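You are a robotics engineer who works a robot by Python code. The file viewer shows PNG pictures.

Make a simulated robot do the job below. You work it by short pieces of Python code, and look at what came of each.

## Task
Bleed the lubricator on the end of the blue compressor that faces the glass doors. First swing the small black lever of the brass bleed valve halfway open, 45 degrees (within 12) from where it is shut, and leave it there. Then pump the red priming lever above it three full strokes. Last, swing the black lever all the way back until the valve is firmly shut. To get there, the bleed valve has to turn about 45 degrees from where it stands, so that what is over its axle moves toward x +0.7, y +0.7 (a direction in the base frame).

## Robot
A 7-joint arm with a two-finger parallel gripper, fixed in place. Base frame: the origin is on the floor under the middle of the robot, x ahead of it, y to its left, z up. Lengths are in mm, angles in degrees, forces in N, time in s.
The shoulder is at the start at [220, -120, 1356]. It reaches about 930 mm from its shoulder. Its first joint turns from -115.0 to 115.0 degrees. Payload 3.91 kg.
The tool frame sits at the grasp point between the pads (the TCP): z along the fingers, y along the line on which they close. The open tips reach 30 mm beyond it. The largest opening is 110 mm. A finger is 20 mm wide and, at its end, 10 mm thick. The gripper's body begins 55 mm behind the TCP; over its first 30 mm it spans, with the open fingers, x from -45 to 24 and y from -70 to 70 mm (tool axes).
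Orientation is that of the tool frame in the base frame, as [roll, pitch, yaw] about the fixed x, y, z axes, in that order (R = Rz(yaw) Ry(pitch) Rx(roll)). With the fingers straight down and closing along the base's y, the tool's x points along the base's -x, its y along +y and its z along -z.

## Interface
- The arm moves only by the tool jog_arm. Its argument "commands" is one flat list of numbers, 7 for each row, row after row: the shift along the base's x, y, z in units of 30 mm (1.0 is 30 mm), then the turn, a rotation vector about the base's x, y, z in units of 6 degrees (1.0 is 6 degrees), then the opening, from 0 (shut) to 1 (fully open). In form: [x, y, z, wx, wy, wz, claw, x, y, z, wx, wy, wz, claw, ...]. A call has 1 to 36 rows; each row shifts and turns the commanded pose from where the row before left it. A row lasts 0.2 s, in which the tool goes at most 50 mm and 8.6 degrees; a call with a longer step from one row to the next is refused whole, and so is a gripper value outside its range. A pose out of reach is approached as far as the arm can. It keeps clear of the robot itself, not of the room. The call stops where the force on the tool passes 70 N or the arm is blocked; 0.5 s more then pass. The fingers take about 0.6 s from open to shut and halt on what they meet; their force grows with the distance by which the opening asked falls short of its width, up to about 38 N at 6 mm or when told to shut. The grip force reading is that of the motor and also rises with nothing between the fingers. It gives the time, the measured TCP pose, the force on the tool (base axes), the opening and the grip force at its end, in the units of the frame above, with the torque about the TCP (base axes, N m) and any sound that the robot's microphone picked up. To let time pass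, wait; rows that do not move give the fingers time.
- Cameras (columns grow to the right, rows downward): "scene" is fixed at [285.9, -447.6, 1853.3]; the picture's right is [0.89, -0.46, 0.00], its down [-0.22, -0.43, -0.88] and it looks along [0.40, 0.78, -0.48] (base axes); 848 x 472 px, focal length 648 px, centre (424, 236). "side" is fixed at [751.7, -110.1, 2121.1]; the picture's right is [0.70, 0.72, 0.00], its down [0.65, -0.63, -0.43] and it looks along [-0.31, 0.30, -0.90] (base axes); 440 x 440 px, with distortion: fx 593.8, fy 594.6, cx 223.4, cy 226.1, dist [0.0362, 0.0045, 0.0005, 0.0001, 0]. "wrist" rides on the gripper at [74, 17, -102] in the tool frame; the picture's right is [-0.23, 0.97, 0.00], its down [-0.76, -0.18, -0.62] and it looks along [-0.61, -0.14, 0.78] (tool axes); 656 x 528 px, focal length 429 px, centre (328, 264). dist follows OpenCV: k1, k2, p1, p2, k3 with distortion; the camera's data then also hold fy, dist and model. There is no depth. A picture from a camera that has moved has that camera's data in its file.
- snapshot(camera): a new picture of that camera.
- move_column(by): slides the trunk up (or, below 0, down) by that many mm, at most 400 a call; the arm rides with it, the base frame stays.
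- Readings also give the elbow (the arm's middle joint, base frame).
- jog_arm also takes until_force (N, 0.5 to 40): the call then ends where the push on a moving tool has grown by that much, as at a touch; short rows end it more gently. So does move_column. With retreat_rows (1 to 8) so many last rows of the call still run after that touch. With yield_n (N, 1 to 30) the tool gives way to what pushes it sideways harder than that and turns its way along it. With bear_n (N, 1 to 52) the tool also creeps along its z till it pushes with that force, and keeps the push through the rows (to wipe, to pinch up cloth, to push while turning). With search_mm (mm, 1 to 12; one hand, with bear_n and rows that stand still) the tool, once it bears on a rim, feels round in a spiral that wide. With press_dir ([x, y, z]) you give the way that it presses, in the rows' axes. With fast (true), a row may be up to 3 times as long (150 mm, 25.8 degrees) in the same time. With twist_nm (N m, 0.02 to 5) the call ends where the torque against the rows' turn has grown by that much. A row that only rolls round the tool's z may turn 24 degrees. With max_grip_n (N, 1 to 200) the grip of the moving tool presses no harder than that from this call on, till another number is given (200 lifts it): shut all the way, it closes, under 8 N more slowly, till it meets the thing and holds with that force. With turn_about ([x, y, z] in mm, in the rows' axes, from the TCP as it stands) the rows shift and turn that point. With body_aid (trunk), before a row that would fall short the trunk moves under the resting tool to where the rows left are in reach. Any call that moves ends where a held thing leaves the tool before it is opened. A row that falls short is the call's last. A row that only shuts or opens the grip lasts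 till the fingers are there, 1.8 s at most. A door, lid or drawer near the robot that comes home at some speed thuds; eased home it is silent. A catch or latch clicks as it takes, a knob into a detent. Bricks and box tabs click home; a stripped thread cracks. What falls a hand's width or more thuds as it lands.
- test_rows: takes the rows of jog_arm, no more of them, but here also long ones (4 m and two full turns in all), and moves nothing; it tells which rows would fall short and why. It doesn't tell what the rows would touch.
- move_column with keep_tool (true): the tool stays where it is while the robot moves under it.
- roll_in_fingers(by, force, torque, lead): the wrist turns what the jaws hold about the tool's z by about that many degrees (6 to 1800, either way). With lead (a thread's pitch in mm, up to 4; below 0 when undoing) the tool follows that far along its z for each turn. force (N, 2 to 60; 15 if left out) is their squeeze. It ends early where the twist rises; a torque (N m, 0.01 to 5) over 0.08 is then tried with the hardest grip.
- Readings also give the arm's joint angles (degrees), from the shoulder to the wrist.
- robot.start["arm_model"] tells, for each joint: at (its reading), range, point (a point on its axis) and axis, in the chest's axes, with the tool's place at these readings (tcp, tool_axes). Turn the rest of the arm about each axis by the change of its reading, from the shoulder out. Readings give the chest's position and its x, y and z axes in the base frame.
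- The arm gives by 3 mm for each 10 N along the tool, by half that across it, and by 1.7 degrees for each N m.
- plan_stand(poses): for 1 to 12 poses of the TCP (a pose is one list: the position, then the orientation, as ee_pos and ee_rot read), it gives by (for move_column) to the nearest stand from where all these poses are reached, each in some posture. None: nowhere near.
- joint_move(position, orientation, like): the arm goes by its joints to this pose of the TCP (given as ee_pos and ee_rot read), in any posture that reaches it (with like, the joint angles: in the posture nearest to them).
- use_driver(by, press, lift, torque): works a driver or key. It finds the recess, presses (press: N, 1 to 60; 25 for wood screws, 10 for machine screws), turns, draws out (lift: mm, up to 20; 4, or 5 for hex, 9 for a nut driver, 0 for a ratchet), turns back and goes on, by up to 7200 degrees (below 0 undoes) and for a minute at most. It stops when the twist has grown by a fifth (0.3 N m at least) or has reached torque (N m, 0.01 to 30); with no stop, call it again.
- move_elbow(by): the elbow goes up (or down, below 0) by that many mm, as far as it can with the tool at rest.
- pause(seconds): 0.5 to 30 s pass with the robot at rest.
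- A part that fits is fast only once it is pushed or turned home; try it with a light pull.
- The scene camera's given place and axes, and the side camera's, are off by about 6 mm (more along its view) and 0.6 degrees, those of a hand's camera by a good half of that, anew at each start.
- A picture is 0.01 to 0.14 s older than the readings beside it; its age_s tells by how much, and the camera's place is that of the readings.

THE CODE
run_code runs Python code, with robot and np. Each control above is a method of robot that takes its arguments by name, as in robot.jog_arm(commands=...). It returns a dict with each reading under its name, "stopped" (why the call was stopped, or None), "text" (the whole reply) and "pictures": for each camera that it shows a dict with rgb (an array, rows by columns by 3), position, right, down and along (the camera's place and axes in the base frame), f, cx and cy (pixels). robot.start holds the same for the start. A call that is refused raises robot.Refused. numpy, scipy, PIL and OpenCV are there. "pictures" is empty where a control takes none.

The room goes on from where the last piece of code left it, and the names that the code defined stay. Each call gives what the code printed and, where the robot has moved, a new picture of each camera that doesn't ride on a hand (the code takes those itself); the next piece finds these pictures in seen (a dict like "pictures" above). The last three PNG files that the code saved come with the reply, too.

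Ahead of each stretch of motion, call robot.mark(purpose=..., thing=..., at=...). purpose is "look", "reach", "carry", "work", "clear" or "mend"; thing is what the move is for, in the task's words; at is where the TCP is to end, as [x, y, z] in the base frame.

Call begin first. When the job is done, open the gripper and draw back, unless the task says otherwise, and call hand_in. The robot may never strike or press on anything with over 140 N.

Request:
begin()

```text
The code runs in /workdir/runs/start0.
t: 0.0
ee_pos: [446.2, 181.2, 1627.5]
ee_rot: [-179.9, 0.0, -179.9]
ft_force: [0.1, -0.3, -0.7]
ft_torque: [0.0, 0.03, 0.01]
gripper_width: 109.9
gripper_force: 0.0
joint angles: [-67.3, 1.9, -14.7, 77.9, 0.5, 100.2, 52.7]
elbow: [247.9, -80.2, 1737.4]
trunk travel left (down, up): [-931.0, 59.0]
chest position: [220.9, 0.1, 1355.4]
chest axes: [[1.0, -0.0002, -0.0006], [0.0002, 1.0, 0.0002], [0.0006, -0.0002, 1.0]]
at 0 s; pictures: scene, side
```

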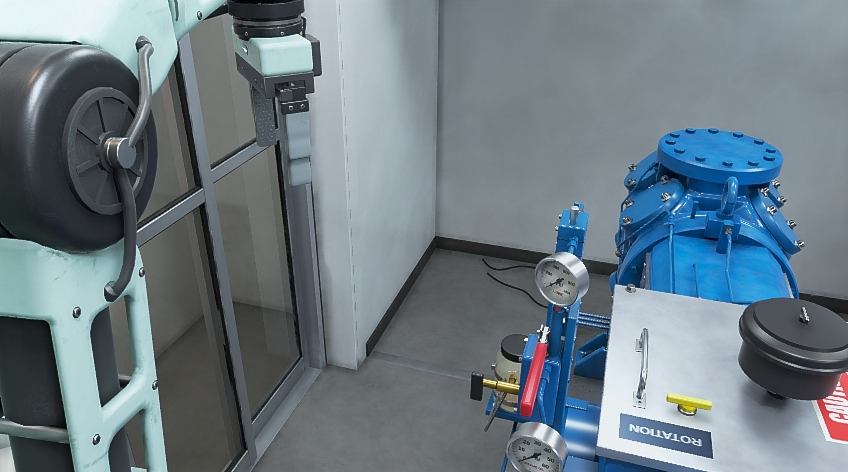

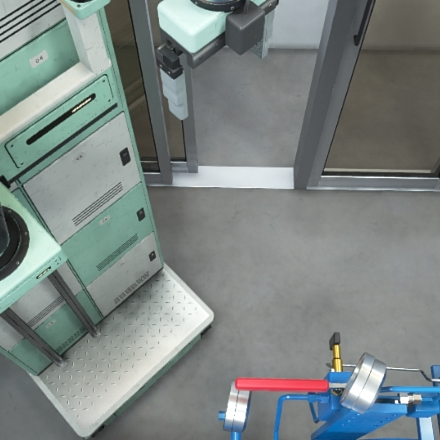

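```python
from PIL import Image
import json
s=robot.start
print(s.keys())
for k,v in s.items():
    if k not in('pictures','text'): print(k,v)
P=s['pictures']
for k,p in P.items():
    print(k,{a:b for a,b in p.items() if a!='rgb'})
def crop(p,box,sc,name):
    im=Image.fromarray(np.asarray(p['rgb']).astype(np.uint8)).crop(box)
    im=im.resize((int(im.width*sc),int(im.height*sc)),Image.BICUBIC); im.save(name)
crop(P['scene'],(440,290,620,472),5,'a.png')
crop(P['side'],(210,310,440,440),5,'b.png')
w=robot.snapshot(camera='wrist')
pw=w['pictures']['wrist']
print({a:b for a,b in pw.items() if a!='rgb'})
crop(pw,(0,0,656,528),1.5,'c.png')
```

```text
dict_keys(['stopped', 'text', 't', 'ee_pos', 'ee_rot', 'ft_force', 'ft_torque', 'gripper_width', 'gripper_force', 'joint angles', 'elbow', 'trunk travel left (down, up)', 'chest position', 'chest axes', 'pictures', 'arm_model'])
stopped None
t 0.0
ee_pos [446.2, 181.2, 1627.5]
ee_rot [-179.9, 0.0, -179.9]
ft_force [0.1, -0.3, -0.7]
ft_torque [0.0, 0.03, 0.01]
gripper_width 109.9
gripper_force 0.0
joint angles [-67.3, 1.9, -14.7, 77.9, 0.5, 100.2, 52.7]
elbow [247.9, -80.2, 1737.4]
trunk travel left (down, up) [-931.0, 59.0]
chest position [220.9, 0.1, 1355.4]
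chest axes [[1.0, -0.0002, -0.0006], [0.0002, 1.0, 0.0002], [0.0006, -0.0002, 1.0]]
arm_model {'at': [-67.29, 1.92, -14.73, 77.9, 0.48, 100.23, 52.65], 'range': [[-112.0, 112.0], [-18.0, 155.0], [-147.0, 147.0], [2.0, 147.0], [-164.0, 164.0], [-115.0, 115.0], [-172.0, 172.0]], 'point': [[-0.8, -119.8, -99.6], [-0.8, -119.7, 0.4], [0.6, -116.2, 114.8], [27.0, -77.7, 380.5], [87.2, 1.8, 437.2], [224.5, 181.9, 478.2], [224.6, 181.8, 408.2]], 'axis': [[0.0006, -0.0002, -1.0], [-0.9225, 0.386, -0.0006], [0.0123, 0.031, 0.9994], [-0.794, 0.6078, -0.0091], [0.5968, 0.7824, 0.178], [-0.795, 0.6066, -0.0009], [0.0009, -0.0003, -1.0]], 'slides': [False, False, False, False, False, False, False], 'tcp': [224.7, 181.8, 273.2], 'tool_axes': [[-1.0, 0.0, -0.0009], [0.0, 1.0, -0.0003], [0.0009, -0.0003, -1.0]]}
scene {'position': array([ 285.9, -447.6, 1853.3]), 'right': array([ 0.8889, -0.458 ,  0.    ]), 'down': array([-0.2191, -0.4253, -0.8781]), 'along': array([ 0.4022,  0.7806, -0.4784]), 'f': 648.4, 'cx': 424.0, 'cy': 236.0, 'age_s': 0.02}
wrist {'position': array([ 372.7,  198.3, 1728.9]), 'right': array([2.274e-01, 9.738e-01, 6.000e-04]), 'down': array([ 0.7615, -0.1782,  0.6232]), 'along': array([ 0.607 , -0.1413, -0.782 ]), 'f': 428.7, 'cx': 328.0, 'cy': 264.0, 'age_s': 0.031}
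side {'position': array([ 751.7, -110.1, 2121.1]), 'right': array([0.6958, 0.7182, 0.    ]), 'down': array([ 0.6489, -0.6287, -0.4287]), 'along': array([-0.3079,  0.2983, -0.9035]), 'f': 593.8, 'cx': 223.4, 'cy': 226.1, 'fy': 594.6, 'dist': array([0.0362, 0.0045, 0.0005, 0.0001, 0.    ]), 'model': 'radial', 'age_s': 0.021}
{'position': array([ 372.7,  198.3, 1728.9]), 'right': array([2.274e-01, 9.738e-01, 6.000e-04]), 'down': array([ 0.7615, -0.1782,  0.6232]), 'along': array([ 0.607 , -0.1413, -0.782 ]), 'f': 428.7, 'cx': 328.0, 'cy': 264.0, 'age_s': 0.031}
at 0 s; pictures: a.png, b.png, c.png
```

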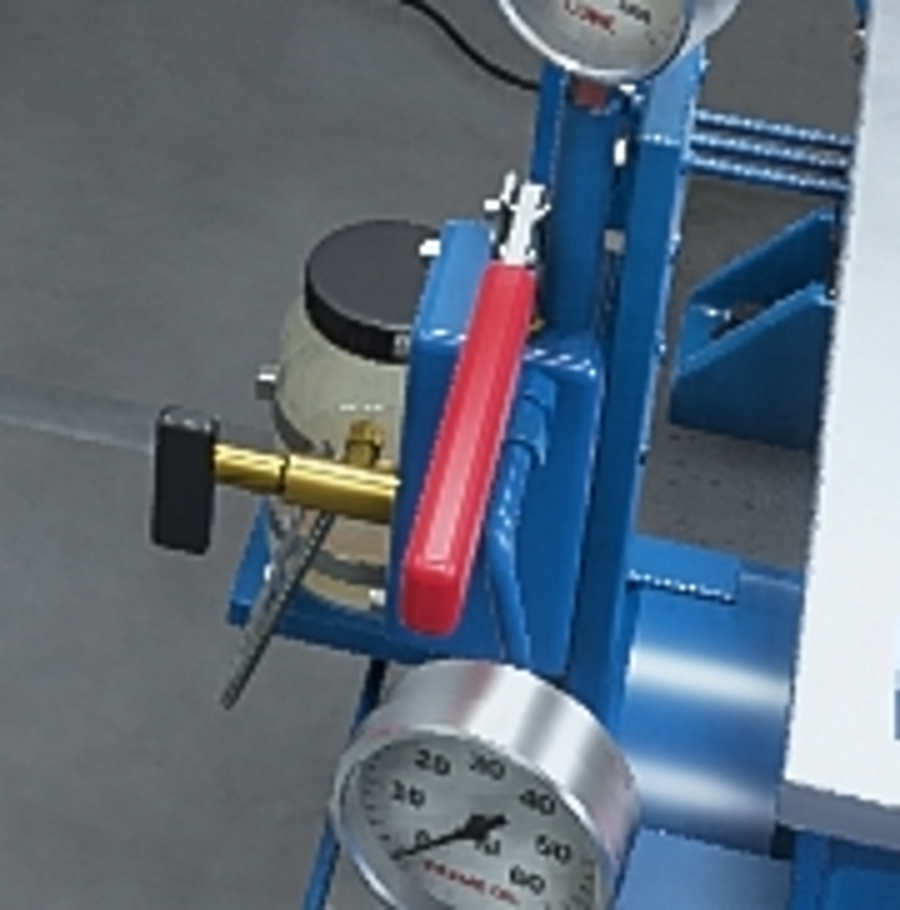

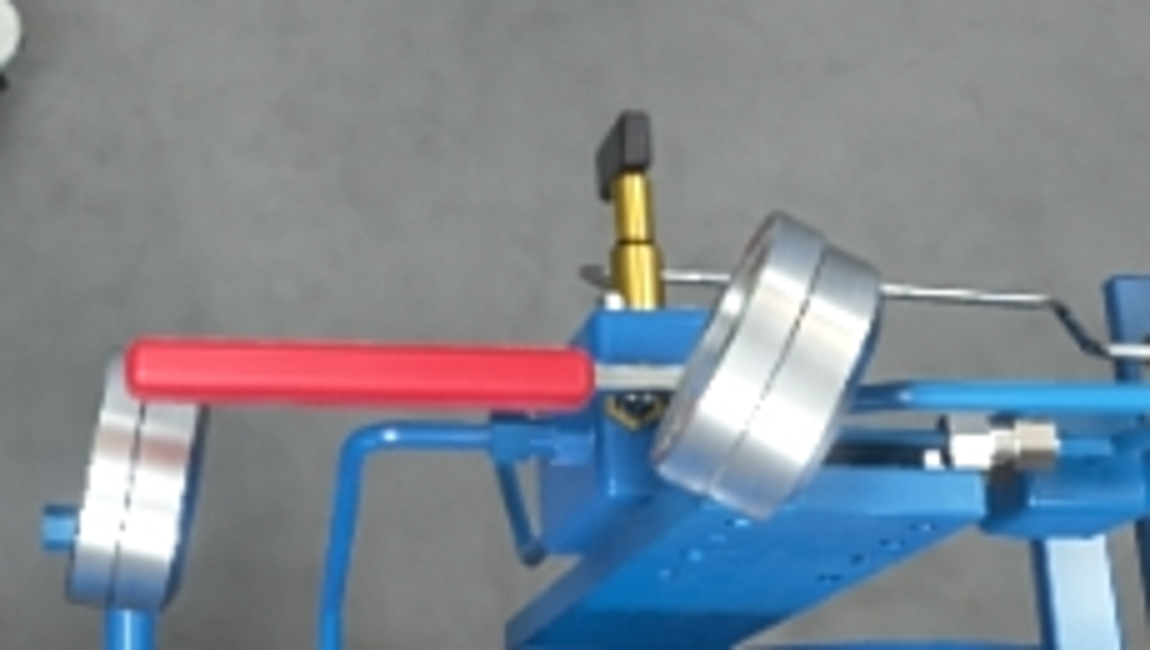

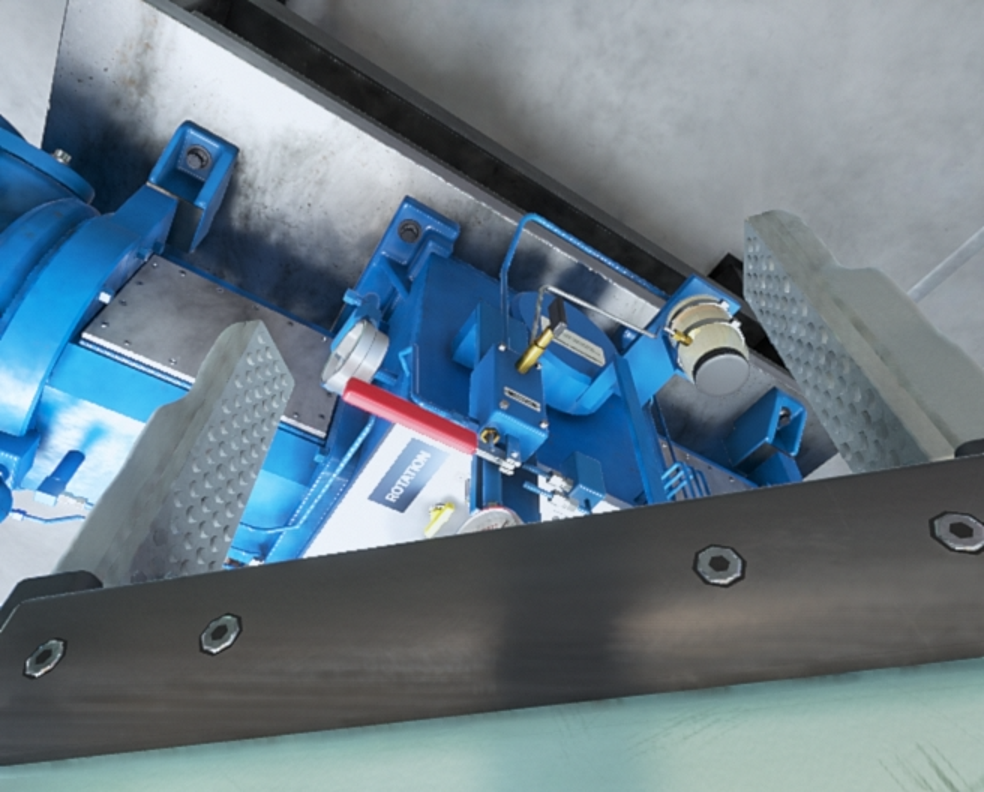

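```python
import cv2
from scipy.spatial.transform import Rotation as Rot
def ray(p,uv):
    K=np.array([[p['f'],0,p['cx']],[0,p.get('fy',p['f']),p['cy']],[0,0,1]])
    d=np.array(p['dist']) if 'dist' in p else np.zeros(5)
    x,y=cv2.undistortPoints(np.array([[uv]],float),K,d)[0,0]
    v=np.array(p['right'])*x+np.array(p['down'])*y+np.array(p['along'])
    return np.array(p['position'],float),v/np.linalg.norm(v)
def proj(p,X):
    X=np.array(X,float)-p['position']
    c=np.array([X@p['right'],X@p['down'],X@p['along']])
    K=np.array([[p['f'],0,p['cx']],[0,p.get('fy',p['f']),p['cy']],[0,0,1]])
    d=np.array(p['dist']) if 'dist' in p else np.zeros(5)
    return cv2.projectPoints(c[None],np.zeros(3),np.zeros(3),K,d)[0][0,0]
def tri(obs):
    A=np.zeros((3,3));b=np.zeros(3);rs=[]
    for p,uv in obs:
        o,v=ray(p,uv);M=np.eye(3)-np.outer(v,v);A+=M;b+=M@o;rs.append((o,M))
    X=np.linalg.solve(A,b)
    return X.round(1),[round(float(np.linalg.norm(M@(X-o))),1) for o,M in rs]
pw0=pw;S0=P['scene'];D0=P['side']
crop(pw0,(210,170,410,350),5,'c.png')
sc=lambda x,y:(S0,(440+x/5-.5,290+y/5-.5))
sd=lambda x,y:(D0,(210+x/5-.5,310+y/5-.5))
wr=lambda x,y:(pw0,(x/1.5-.5,y/1.5-.5))
print('red tip top',tri([sc(432,570),sd(135,368),wr(346,392)]))
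print('red root top',tri([sc(512,268),sd(590,378),wr(474,447)]))
print('stem at black',tri([sc(217,458),sd(632,178),wr(549,334)]))
print('stem step',tri([sc(283,476),sd(635,243),wr(538,348)]))
print('black top outer',tri([sc(162,414),sd(636,114)]))
print('black top inner',tri([sc(214,424),sd(637,168)]))
print('black bottom inner',tri([sc(206,552),sd(603,198)]))
print('black bottom outer',tri([sc(152,542),sd(598,152)]))
print('gauge top',tri([(S0,(561,278)),sd(765,365)]))
print('gauge low',tri([(S0,(537,450)),sd(135,480),wr(356,355)]))
```

```text
red tip top (array([ 656.6,    8.3, 1317.8]), [1.8, 1.5, 3.0])
red root top (array([ 741.8,   93.8, 1316. ]), [1.0, 1.5, 2.3])
stem at black (array([ 708.8,  174.5, 1205.6]), [5.6, 1.2, 5.8])
stem step (array([ 723.1,  160.7, 1204. ]), [5.6, 1.2, 6.2])
black top outer (array([ 695.7,  190.7, 1209.3]), [0.3, 0.3])
black top inner (array([ 706.8,  178.2, 1210.3]), [0.8, 0.8])
black bottom inner (array([ 704.2,  176.8, 1162.9]), [0.4, 0.4])
black bottom outer (array([ 692.5,  187.8, 1162.4]), [0.4, 0.4])
gauge top (array([ 768.7,  102.5, 1404.6]), [0.1, 0.1])
gauge low (array([ 670.8,   -2.2, 1243.8]), [0.6, 2.5, 2.9])
at 0 s; pictures: c.png
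```

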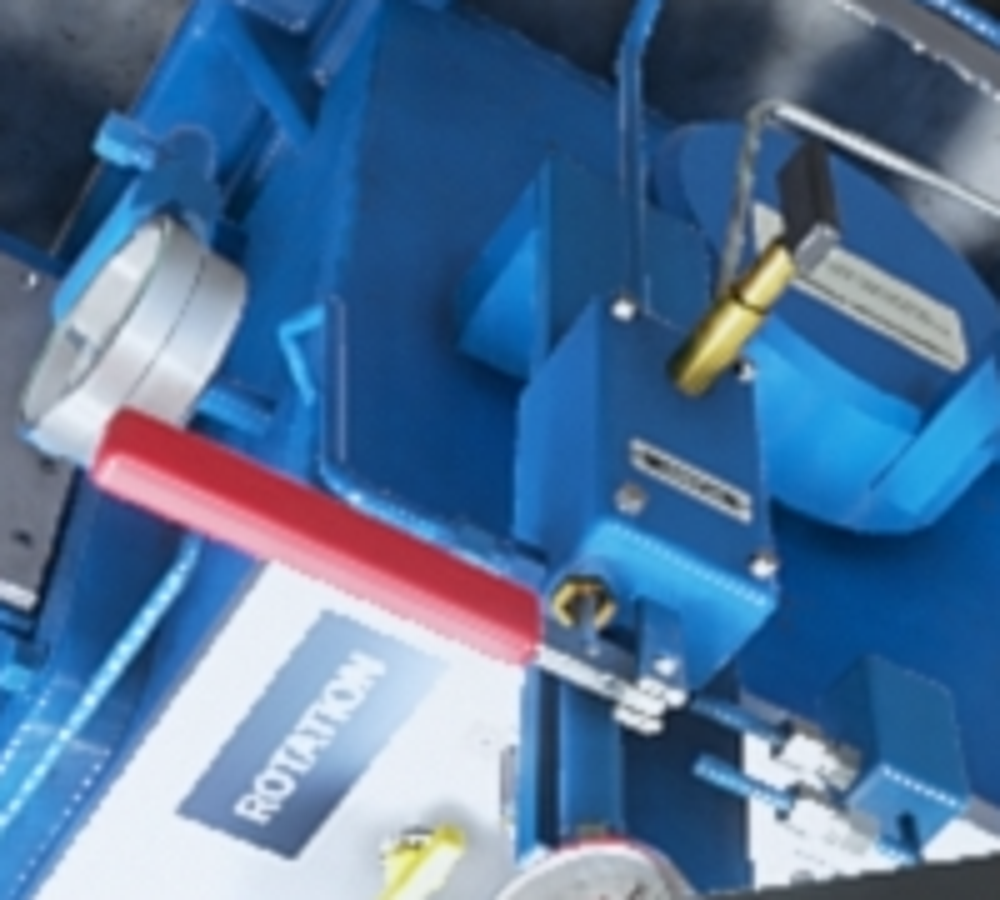

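```python
w5=lambda x,y:(pw0,(210+x/5-.5,170+y/5-.5))
U=np.array([1,1,0])/2**.5;N=np.array([-1,1,0])/2**.5;Z=np.array([0,0,1.])
def loc(X): return np.array([X@U,X@N,X[2]]).round(1)
def T(name,obs):
    X,e=tri(obs);print(name,X,'unz',loc(X),e);return X
T('red tip top',[sc(432,570),sd(135,368),w5(103,470)])
T('red root top',[sc(512,268),sd(590,378),w5(530,652)])
T('stem at black',[sc(217,458),sd(632,178),w5(782,255)])
T('stem step',[sc(283,476),sd(635,248),w5(742,305)])
T('stem base',[sc(400,500),w5(690,375)])
T('black top centre',[sc(188,418),sd(636,141),w5(816,249)])
T('black top outer',[sc(162,414),sd(636,114),w5(829,231)])
T('black top inner',[sc(214,424),sd(637,168),w5(802,268)])
T('pivot',[sc(520,210),w5(652,705)])
T('low gauge face centre',[sc(482,830),sd(90,480),w5(88,340)])
T('block top corner',[sc(415,335),sd(597,312),w5(603,522)])
T('block top corner2',[sc(445,222),w5(775,600)])
T('plunger nut',[sd(637,405),w5(583,602)])
am=robot.start['arm_model']
def fk(q,chest=np.array([220.9,0.1,1355.4]),all=False):
    pts=np.array(am['point']);ax=np.array(am['axis']);tcp=np.array(am['tcp']);R=np.array(am['tool_axes']).T
    pts=pts.copy();ax=ax.copy()
    for i in range(7):
        r=Rot.from_rotvec(ax[i]/np.linalg.norm(ax[i])*np.radians(q[i]-am['at'][i])).as_matrix()
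        o=pts[i].copy()
        pts[i+1:]=(pts[i+1:]-o)@r.T+o; ax[i+1:]=ax[i+1:]@r.T
        tcp=r@(tcp-o)+o;R=r@R
    return (tcp+chest,R,pts+chest) if all else (tcp+chest,R)
from scipy.optimize import least_squares
rg=np.array(am['range'])
def ik(p,R,q0,chest=np.array([220.9,0.1,1355.4])):
    def f(q):
        a,b=fk(q,chest)
        return np.r_[a-p,np.degrees(Rot.from_matrix(b@R.T).as_rotvec())*3,(q-q0)*0.02]
    r=least_squares(f,np.clip(q0,rg[:,0]+1,rg[:,1]-1),bounds=(rg[:,0],rg[:,1]))
    return r.x,np.abs(r.fun[:6]).max()
def Rof(e): return Rot.from_euler('xyz',e,degrees=True).as_matrix()
def Eof(R): return Rot.from_matrix(R).as_euler('xyz',degrees=True)
p0=np.array(robot.start['ee_pos']);R0=Rof(robot.start['ee_rot'])
Rv=np.c_[-Z,U,-N]
pv=np.array([698,187,1190.])
q=np.array(am['at'])
rv=Rot.from_matrix(Rv@R0.T).as_rotvec()
for t in np.linspace(0,1,8):
    q,e=ik(p0+(pv+N*90-p0)*t,Rot.from_rotvec(rv*t).as_matrix()@R0,q);print(q.round(),round(e,2),fk(q,all=True)[2][3].round())
q,e=ik(pv,Rv,q);print(q.round(),e)
```

```text
red tip top [ 657.1    7.9 1319.6] unz [ 470.2 -459.1 1319.6] [3.3, 1.6, 4.6]
red root top [ 742.1   93.3 1317.9] unz [ 590.7 -458.8 1317.9] [2.4, 1.6, 3.8]
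stem at black [ 708.7  175.3 1203.8] unz [ 625.1 -377.2 1203.8] [4.4, 0.9, 4.7]
stem step [ 723.4  160.6 1202.6] unz [ 625.1 -398.  1202.6] [5.0, 0.4, 5.2]
stem base [ 750.7  140.1 1197. ] unz [ 629.9 -431.8 1197. ] [3.7, 3.7]
black top centre [ 702.8  183.9 1213.6] unz [ 627.  -366.9 1213.6] [3.4, 1.6, 4.7]
black top outer [ 697.1  189.2 1214.1] unz [ 626.7 -359.1 1214.1] [3.9, 1.0, 4.8]
black top inner [ 708.7  178.6 1212.9] unz [ 627.4 -374.8 1212.9] [3.3, 2.1, 4.9]
pivot [ 769.2  120.9 1312.7] unz [ 629.4 -458.4 1312.7] [6.4, 6.4]
low gauge face centre [ 662.8  -12.5 1250.7] unz [ 459.8 -477.5 1250.7] [2.6, 2.5, 4.8]
block top corner [ 730.7  116.2 1283.6] unz [ 598.8 -434.5 1283.6] [3.2, 0.9, 3.9]
block top corner2 [ 770.8  156.9 1281.3] unz [ 656.  -434.1 1281.3] [4.0, 4.0]
plunger nut [ 755.1  104.6 1290.8] unz [ 607.9 -460.  1290.8] [2.0, 2.0]
[-67.   2. -15.  78.   0. 100.  52.] 0.0 [ 248.  -78. 1736.]
[-70.   2. -13.  89. -13.  87.  62.] 0.0 [ 246.  -73. 1736.]
[-73.   6. -13.  98. -26.  76.  76.] 0.0 [ 251.  -49. 1731.]
[-76.  13. -15. 104. -39.  70.  94.] 0.01 [ 2.590e+02 -1.000e+00  1.718e+03]
[-80.  25. -18. 106. -49.  67. 111.] 0.0 [ 266.   67. 1687.]
[-82.  39. -22. 103. -55.  68. 126.] 0.0 [ 273.  144. 1629.]
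[-82.  56. -26.  94. -56.  73. 136.] 0.0 [ 284.  209. 1542.]
[-79.  73. -28.  79. -54.  82. 141.] 0.0 [ 307.  245. 1435.]
[-74.  72. -31.  84. -59.  73. 145.] 0.0024101518305590037
at 0 s; pictures: none, as the robot has not moved
```

```python
T('tube corner',[sc(228,705),sd(585,272),w5(765,105)])
cur=robot.start
def pose(r=None):
    r=r or cur
    return np.array(r['ee_pos'],float),Rof(r['ee_rot'])
def prof(n):
    t=np.linspace(0,1,n+1); a=0.25
    v=np.minimum(1,np.minimum((t[:-1]+.5/n)/a,(1-t[:-1]-.5/n)/a)); return np.r_[0,np.cumsum(v)/v.sum()]
def rows_from(poses,gs):
    out=[]
    for (a,A),(b,B),g in zip(poses[:-1],poses[1:],gs):
        out+=list((b-a)/30)+list(np.degrees(Rot.from_matrix(B@A.T).as_rotvec())/6)+[g]
    return [float(x) for x in out]
def line(p1,R1,g1,n,g0=None,start=None):
    a,A=start or pose()
    rv=Rot.from_matrix(R1@A.T).as_rotvec();s=prof(n)
    g0=g1 if g0 is None else g0
    return rows_from([(a+(p1-a)*t,Rot.from_rotvec(rv*t).as_matrix()@A) for t in s],[g0+(g1-g0)*t for t in s[1:]])
def W(u,n,z): return U*u+N*n+Z*z
def show(r):
    p,R=pose(r);print('t',r['t'],'stopped',r['stopped'],'unz',loc(p),'rot',r['ee_rot'],'F unz',loc(np.array(r['ft_force'])),'T',r['ft_torque'],'w',r['gripper_width'],r['gripper_force'],'q',r['joint angles'])
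pre=W(627,-290,1182)
rows=line(pre,Rv,0.4,18,g0=1)
print(np.abs(np.array(rows).reshape(-1,7)).max(0))
g=W(627,-362,1182);ax=W(627,-362,1204)
r45=Rot.from_rotvec(N*np.radians(45)).as_matrix()
rows2=line(g,Rv,0.4,3,start=(pre,Rv))+line(ax+r45@(g-ax),r45@Rv,0.4,6,start=(g,Rv))
print(robot.test_rows(commands=rows+rows2)['text'])
```

```text
tube corner [ 715.6  173.3 1101.7] unz [ 628.5 -383.5 1101.7] [3.6, 2.5, 5.9]
[0.49725472 0.1403975  1.0954918  0.43067308 1.04489122 0.43249611
 0.99508197]
every row is in reach
at 0 s; pictures: scene, side
```

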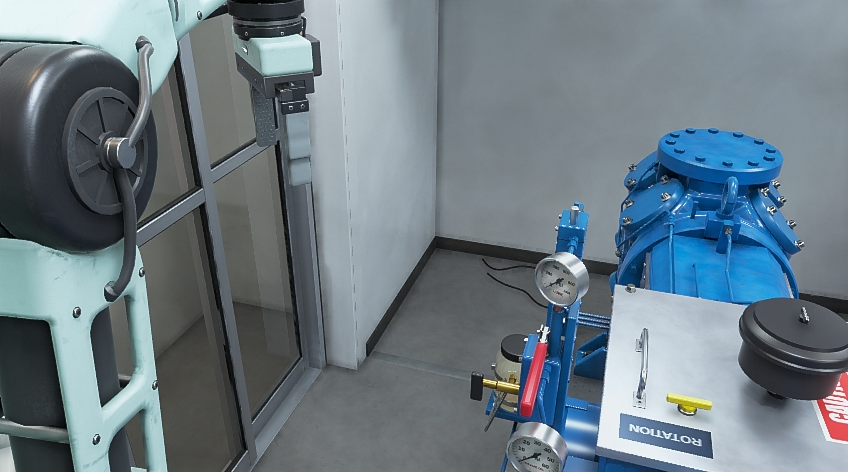

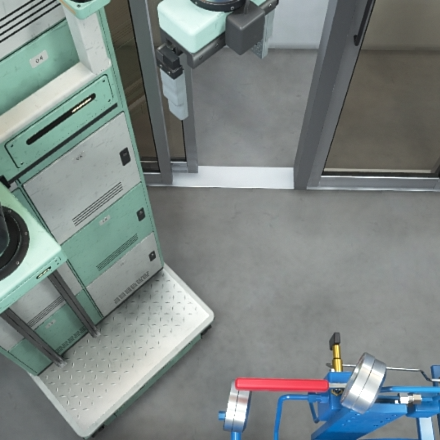

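```python
robot.mark(purpose='reach',thing='black lever of the bleed valve',at=[float(x) for x in g])
cur=robot.jog_arm(commands=rows);show(cur)
def snap(c='wrist'): return robot.snapshot(camera=c)['pictures'][c]
pw1=snap();crop(pw1,(0,0,656,528),2,'c.png')
S1=snap('scene');D1=snap('side')
crop(S1,(380,290,620,472),4,'a.png');crop(D1,(210,240,440,440),4,'b.png')
```

```text
t 4.9 stopped None unz [ 626.6 -291.3 1182. ] rot [130.4, 89.9, 85.3] F unz [0.6 0.4 0.7] T [0.01, -0.01, -0.02] w 42.8 0.1 q [-75.5, 72.5, -24.1, 79.6, -58.8, 83.0, 144.0]
at 5 s; pictures: scene, side, c.png, a.png, b.png
```

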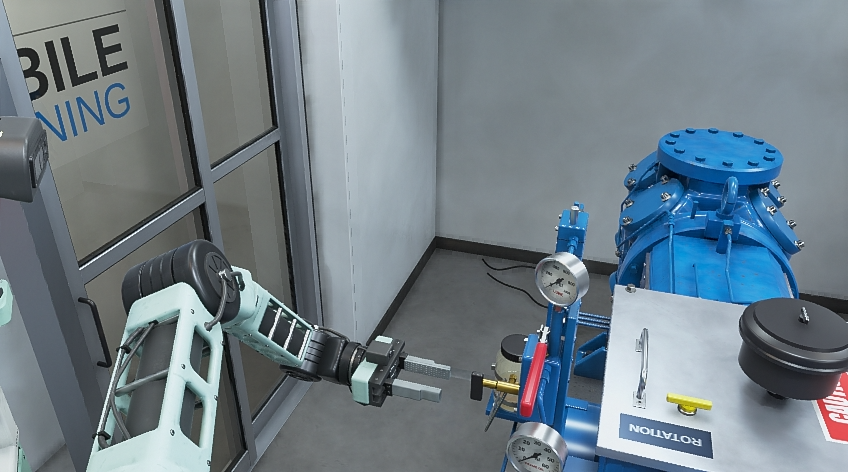

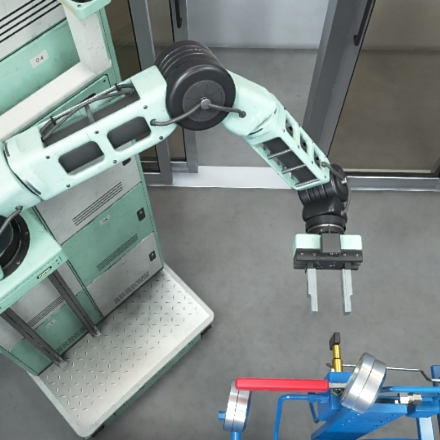

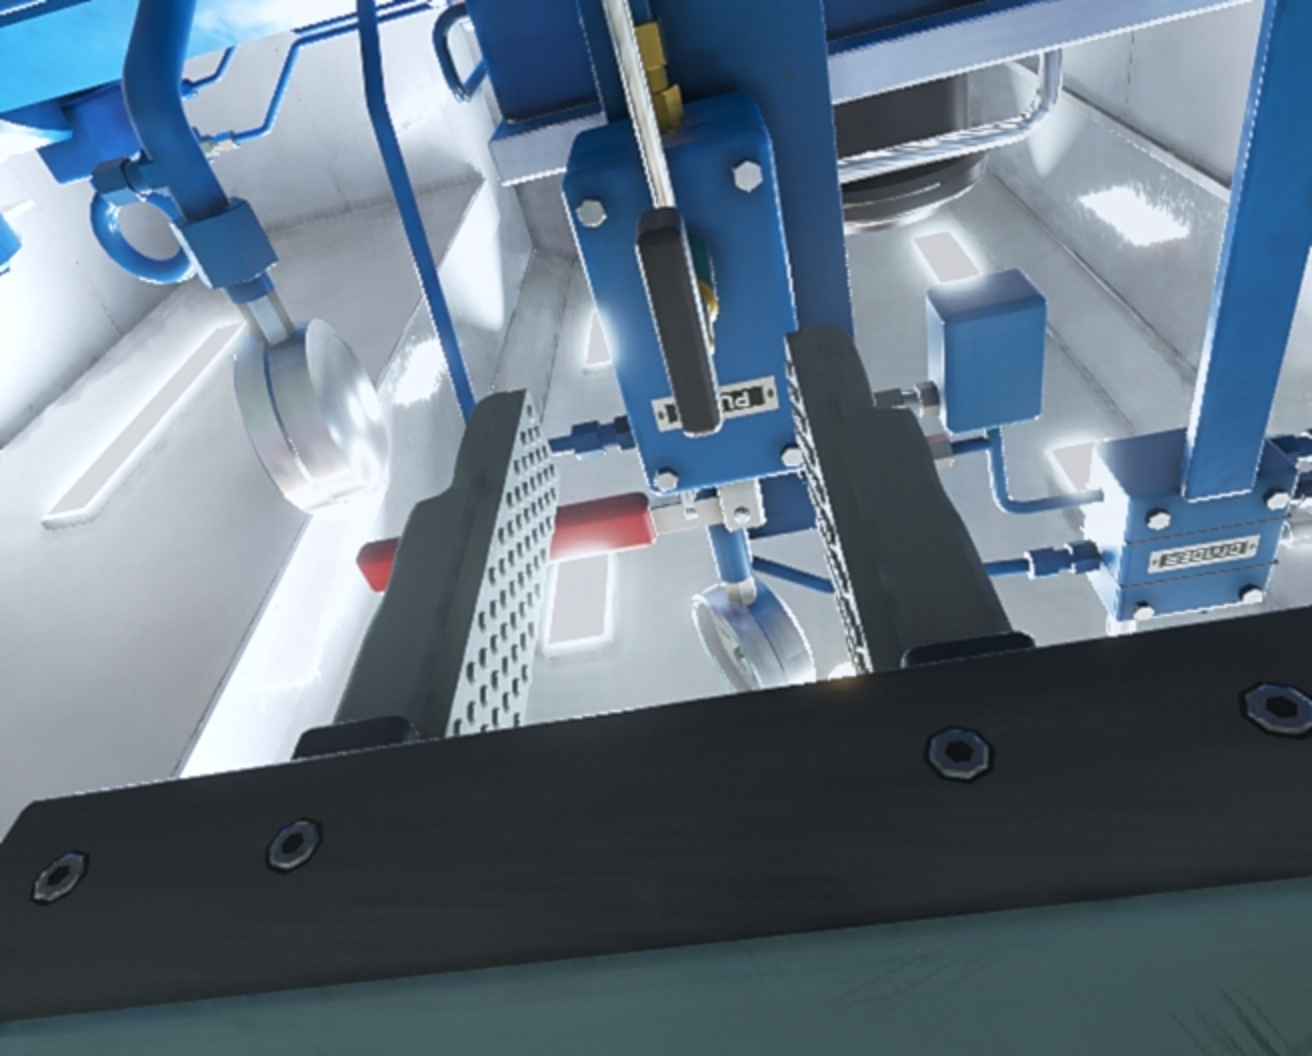

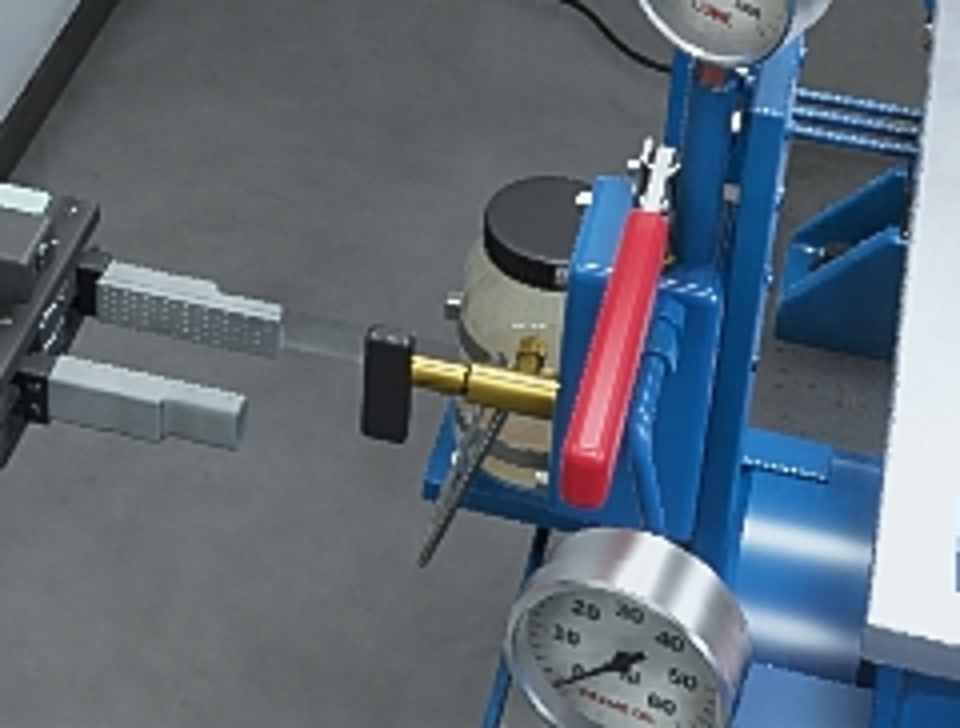

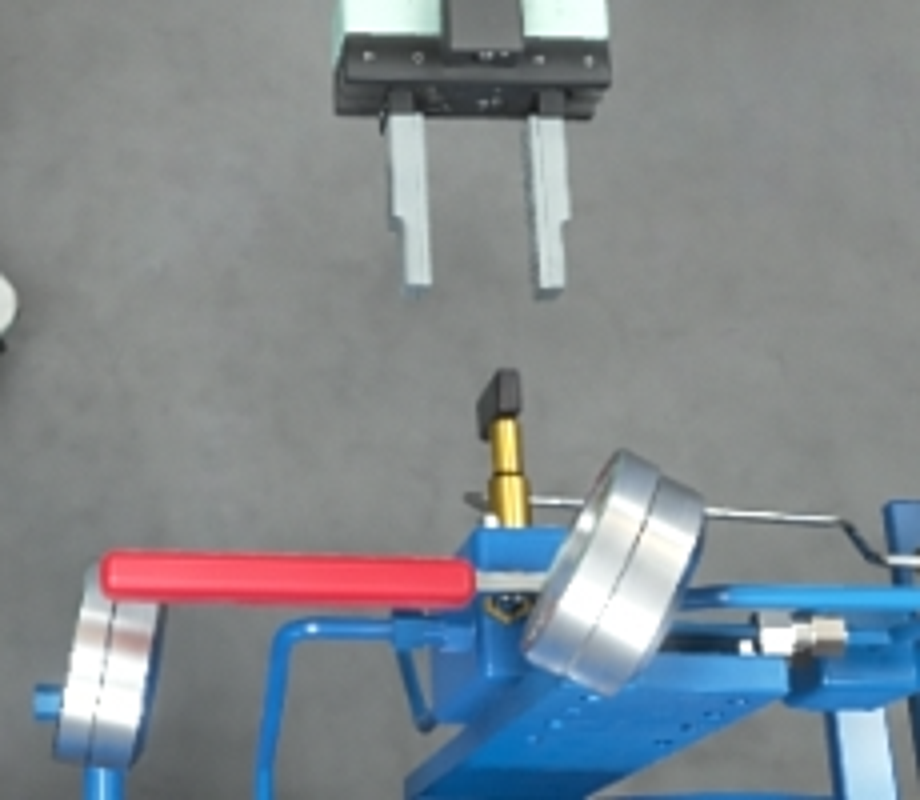

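```python
crop(pw1,(270,70,420,290),5,'c.png')
crop(pw1,(100,140,400,320),4,'a.png')
p,R=pose()
for sy in(-1,1):
    for sx in(-1,1):
        X=p+R@np.array([10*sx,21.4*sy,30])
        print(sx,sy,'wrist2x',(proj(pw1,X)+.5)*2,'scene4x',(proj(S1,X)+.5-[380,290])*4,'side4x',(proj(D1,X)+.5-[210,240])*4)
```

```text
-1 -1 wrist2x [550.21357266 469.51477334] scene4x [261.50627295 384.63444532] side4x [441.61352685 293.86175595]
1 -1 wrist2x [515.36641919 376.6828649 ] scene4x [260.65362856 425.18623705] side4x [434.57210616 308.26590996]
-1 1 wrist2x [777.12771701 424.81974863] scene4x [292.32090186 313.03330855] side4x [547.97550743 295.85496874]
1 1 wrist2x [760.13376304 324.31939846] scene4x [291.20729257 352.83476154] side4x [538.96170014 310.23250882]
at 5 s; pictures: c.png, a.png
```

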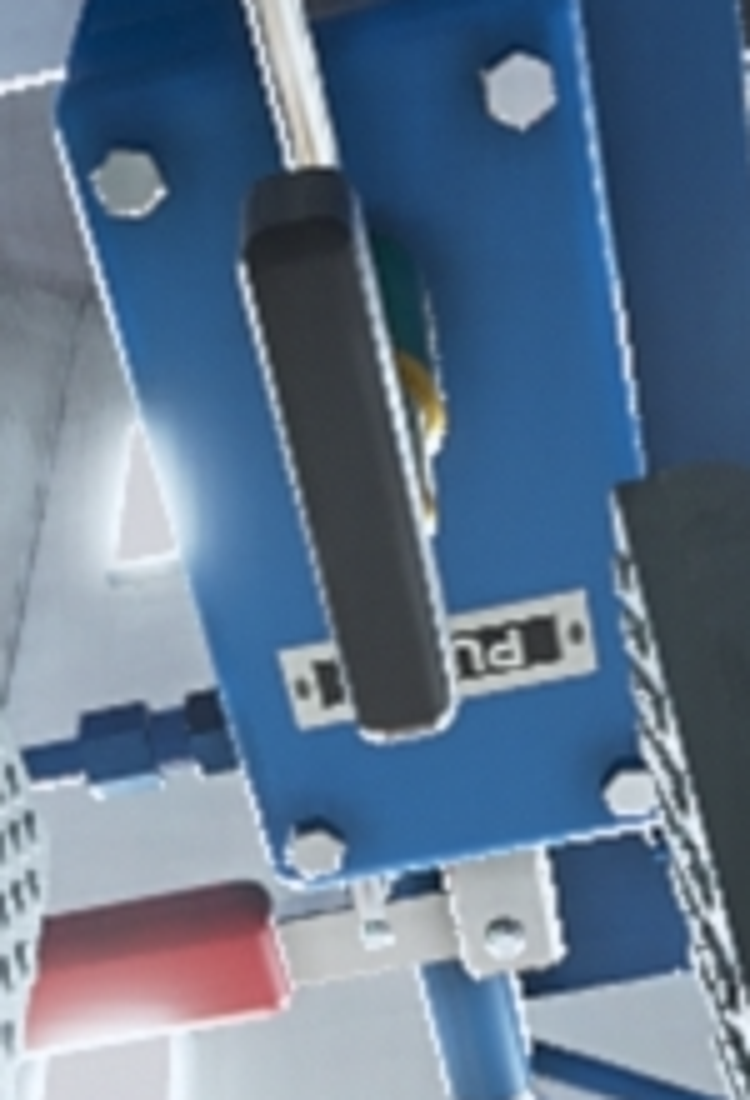

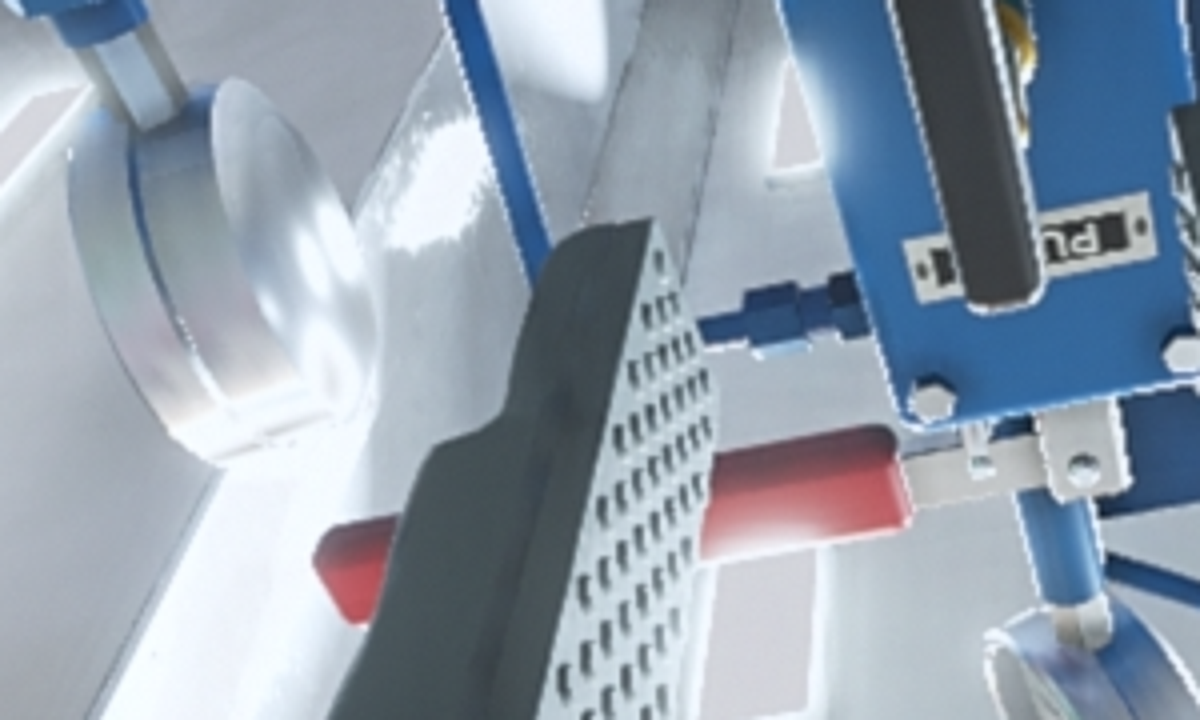

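```python
crop(S1,(420,345,530,420),10,'a.png');crop(D1,(295,290,375,380),10,'b.png');crop(pw0,(305,190,395,325),8,'c.png')
```

```text
at 5 s; pictures: a.png, b.png, c.png
```

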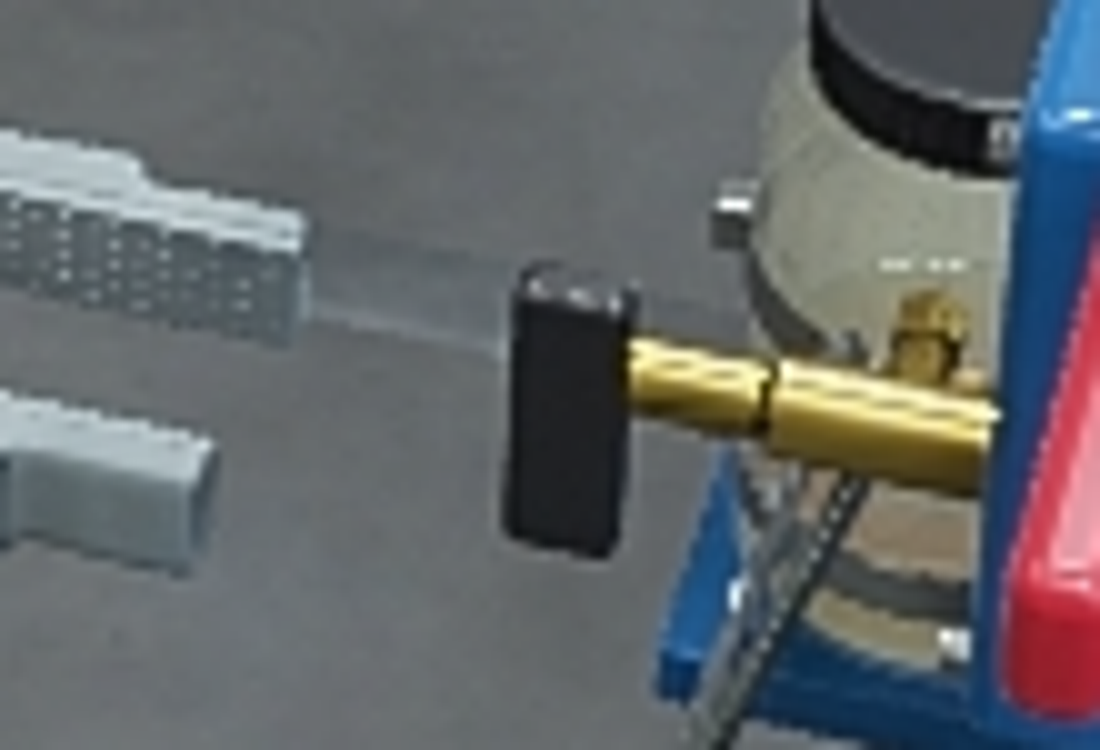

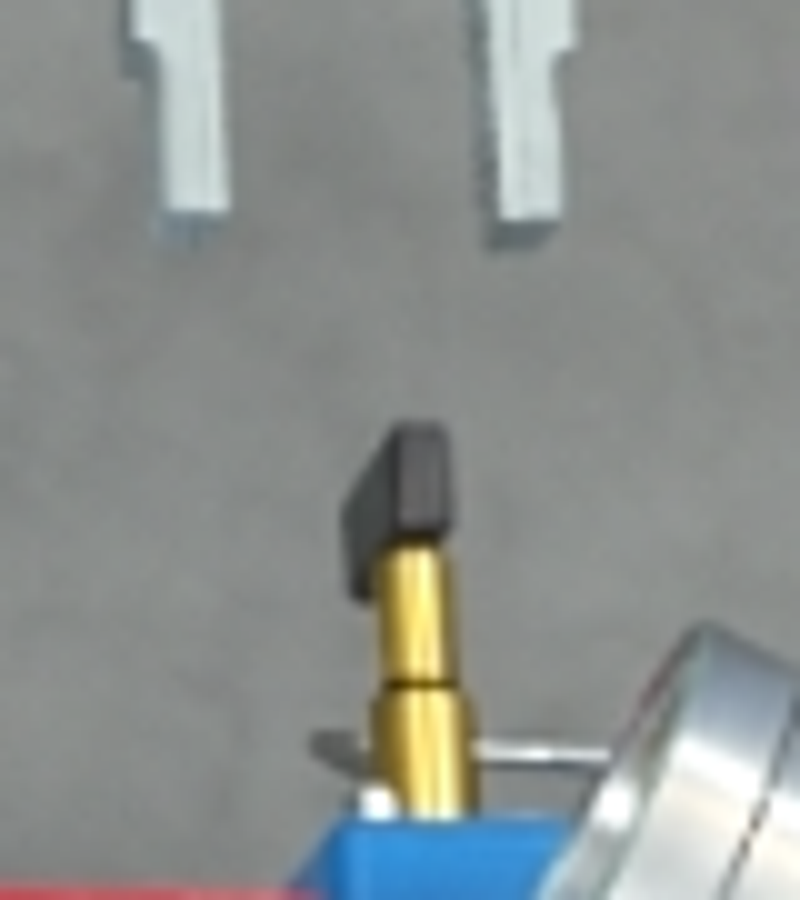

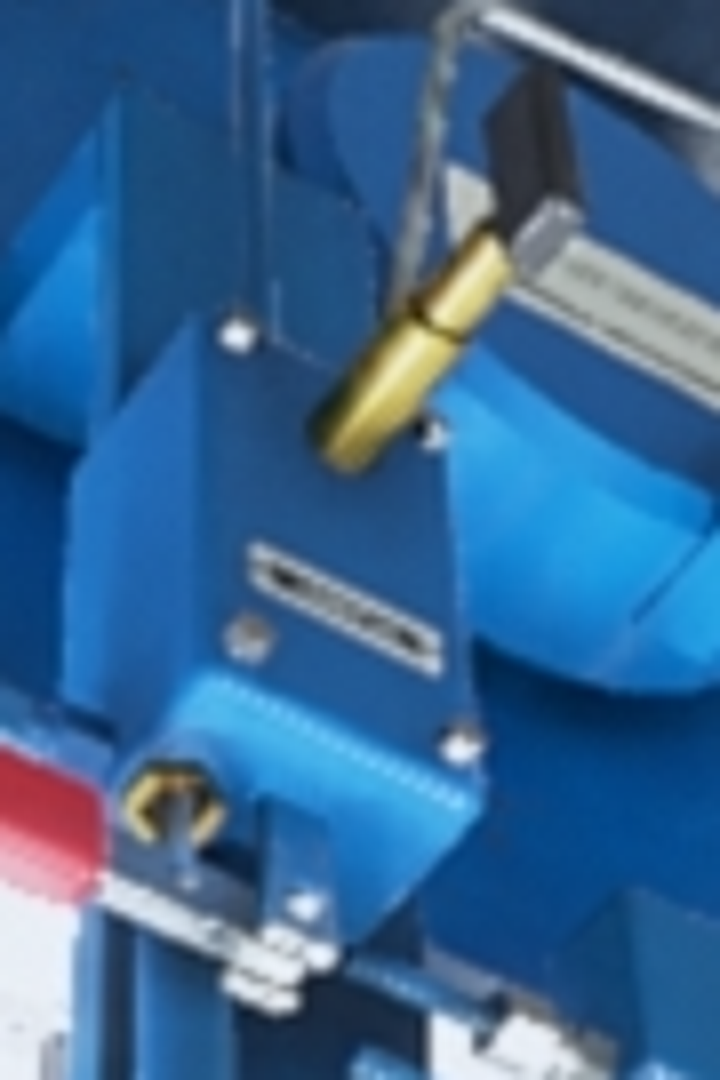

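```python
def px(o,s): return lambda x,y:np.array([o[0]+x/s-.5,o[1]+y/s-.5])
s10=px((420,345),10);d10=px((295,290),10);w8=px((305,190),8);v5=px((270,70),5);v4=px((100,140),4);v2=px((0,0),2)
s5=px((440,290),5);d5=px((210,310),5);ww5=px((210,170),5);w15=px((0,0),1.5)
p1,R1=pose()
cams={'S':(S0,0),'D':(D0,1),'W0':(pw0,2),'W1':(pw1,2)}
def adj(p,c):
    M=np.c_[p['right'],p['down'],p['along']]
    M2=M@Rot.from_rotvec(np.radians(c[3:])).as_matrix()
    q=dict(p);q['position']=p['position']+M@c[:3];q['right'],q['down'],q['along']=M2.T;return q
pts={
'blk_top_out':{'S':s10(526,278),'D':d10(421,422),'W0':w8(570,200),'W1':v5(408,738)},
'blk_top_in':{'S':s10(632,302),'D':d10(426,538),'W0':w8(521,274)},
'blk_bot_out':{'S':s10(510,526),'W0':w8(548,62),'W1':v5(300,228)},
'blk_bot_in':{'S':s10(617,545),'D':d10(376,604),'W1':v5(300,168)},
'stem_blk':{'S':s10(628,374),'W0':w8(505,240)},
'stem_step':{'S':s10(765,398),'D':d10(421,692),'W0':w8(442,318)},
'boltLL':{'W0':w8(238,332),'W1':v5(129,184)},
'boltLR':{'W0':w8(433,431),'W1':v5(520,90)},
'boltUL':{'W0':w8(250,634),'W1':v5(315,850)},
'boltUR':{'W0':w8(464,742),'W1':v5(632,790),'S':s5(421,246)},
'pivot_pin':{'W1':v5(505,937),'S':s5(487,205),'W0':w8(305,903)},
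'red_tip_top':{'S':s5(432,566),'D':d5(130,368),'W0':ww5(100,470)},
'red_root_top':{'S':s5(512,264),'D':d5(594,378),'W0':ww5(530,655)},
'tube':{'S':s5(228,705),'D':d5(585,272),'W0':ww5(765,105)},
}
names=list(pts)
X0=np.array([tri([(cams[c][0],uv) for c,uv in pts[n].items()])[0] for n in names])
def res(x,verbose=False):
    C=x[:18].reshape(3,6);fx,fy,fz=x[18:21];X=x[21:].reshape(-1,3)
    cc={k:adj(p,C[i]) for k,(p,i) in cams.items()}
    r=[C[0]/[5,5,8,.5,.5,.5],C[1]/[5,5,8,.5,.5,.5],C[2]/[3,3,4,.3,.3,.3],[(fx-10)/1,fy/1.5,(fz-30)/1.5]]
    F=lambda sx,sy:p1+R1@[fx*sx,(21.4+fy)*sy,fz]
    F0=lambda sx,sy:p0+R0@[fx*sx,(55+fy)*sy,fz]
    ob=[('W1',F(1,-1),v4(652,218)),('W1',F(1,1),v5(615,485)),('S',F(-1,1),s10(298,252)),('S',F(1,1),s10(293,347)),('S',F(-1,-1),s10(217,440)),
        ('D',F(-1,-1),d10(230,212)),('D',F(-1,1),d10(499,219)),('D',F(1,1),d10(484,250)),
        ('W0',F0(1,-1),w15(261,320)),('W0',F0(-1,-1),w15(295,383)),('W0',F0(1,1),w15(745,218))]
    for c,Y,uv in ob:
        r.append((proj(cc[c],Y)-uv)/.6)
        if verbose:print(c,r[-1].round(1))
    for n,Y in zip(names,X):
        e=[(proj(cc[c],Y)-uv)/.6 for c,uv in pts[n].items()];r+=e
        if verbose:print(n,loc(Y),np.round(e,1).tolist())
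    return np.concatenate(r)
sol=least_squares(res,np.r_[np.zeros(18),10,0,30,X0.ravel()],loss='soft_l1',diff_step=None)
res(sol.x,True);CAL=sol.x[:18].reshape(3,6);print(CAL.round(2),sol.x[18:21])
```

```text
W1 [-3.2  1.5]
W1 [-4.2  2.7]
S [-0.3  0.1]
S [0.2 0.5]
S [-0.5  0.6]
D [-2. -0.]
D [ 0.4 -0.1]
D [-0.8  0.6]
W0 [ 1.1 -1.1]
W0 [ 0.9 -0.2]
W0 [ 4.5 -1.2]
blk_top_out [ 629.9 -360.6 1213.1] [[-1.3, -0.6], [-0.3, -0.1], [0.1, 1.2], [-0.2, -0.3]]
blk_top_in [ 630.9 -378.  1211.3] [[0.1, 0.1], [0.8, -0.5], [-0.7, -0.2]]
blk_bot_out [ 630.6 -360.5 1163.7] [[-0.3, -0.5], [0.6, 0.9], [-0.3, -0.1]]
blk_bot_in [ 630.5 -377.5 1164.4] [[-0.1, -0.4], [0.1, 0.1], [-0.1, -0.1]]
stem_blk [ 629.5 -378.6 1199.3] [[0.6, -0.5], [-0.1, -0.8]]
stem_step [ 630.1 -399.3 1199.2] [[0.4, -0.1], [-0.1, -0.2], [0.0, -0.3]]
boltLL [ 607.4 -433.5 1179.5] [[0.2, 0.2], [-0.1, -0.0]]
boltLR [ 652.3 -433.  1179.1] [[-0.4, -0.2], [0.1, 0.0]]
boltUL [ 608.1 -432.1 1273.1] [[0.7, 0.4], [-0.3, -0.1]]
boltUR [ 652.5 -432.1 1273.4] [[0.3, -0.3], [0.2, 0.4], [0.9, 1.2]]
pivot_pin [ 630.5 -451.4 1309.3] [[-0.1, 0.1], [0.5, -0.0], [0.2, -0.3]]
red_tip_top [ 471.6 -462.  1320. ] [[0.3, -0.1], [0.2, -0.2], [-0.2, -0.3]]
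red_root_top [ 594.2 -461.9 1317.7] [[-0.9, 0.3], [-0.1, 0.4], [0.1, 0.6]]
tube [ 632.2 -385.9 1099.7] [[-0.1, -0.2], [0.9, 0.0], [-1.0, -0.4]]
[[ 3.2   0.27 -1.03  0.25  0.18  0.24]
 [ 0.88  0.77  0.44 -0.2   0.16 -0.3 ]
 [-2.57 -1.68 -2.05 -0.03  0.16 -0.2 ]] [ 9.81717603  1.44073982 29.71254416]
at 5 s; pictures: none, as the robot has not moved
```

```python
AX=W(630.2,-359,1199.3)
g=W(630.2,-359,1179)
robot.mark(purpose='reach',thing='black lever of the bleed valve',at=[float(x) for x in g])
rows=line(g,Rv,0.3,6,g0=0.4)+[0,0,0,0,0,0,0.0]
cur=robot.jog_arm(commands=rows,max_grip_n=25);show(cur);print(cur['text'])
pw2=snap();crop(pw2,(0,0,656,528),1.5,'c.png')
crop(snap('scene'),(420,320,580,450),6,'a.png')
```

```text
t 8.2 stopped None unz [ 630.4 -356.7 1178. ] rot [-83.3, 89.7, -128.2] F unz [-3.3  1.3  0.7] T [0.24, 0.29, -0.01] w 10.0 22.7 q [-70.6, 72.4, -26.0, 82.6, -62.9, 77.2, 146.0]
t: 8.2
ee_pos: [698.0, 193.5, 1178.0]
ee_rot: [-83.3, 89.7, -128.2]
ft_force: [-3.3, -1.4, 0.7]
ft_torque: [0.24, 0.29, -0.01]
gripper_width: 10.0
gripper_force: 22.7
joint angles: [-70.6, 72.4, -26.0, 82.6, -62.9, 77.2, 146.0]
elbow: [358.0, 225.7, 1439.2]
joints allow a turn about the tool's z of: [80.0, -320.0]
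trunk travel left (down, up): [-931.0, 59.0]
chest position: [220.3, 1.1, 1354.8]
chest axes: [[1.0, 0.0, -0.0007], [0.0, 1.0, -0.0002], [0.0007, 0.0002, 1.0]]
at 8 s; pictures: scene, side, c.png, a.png
```

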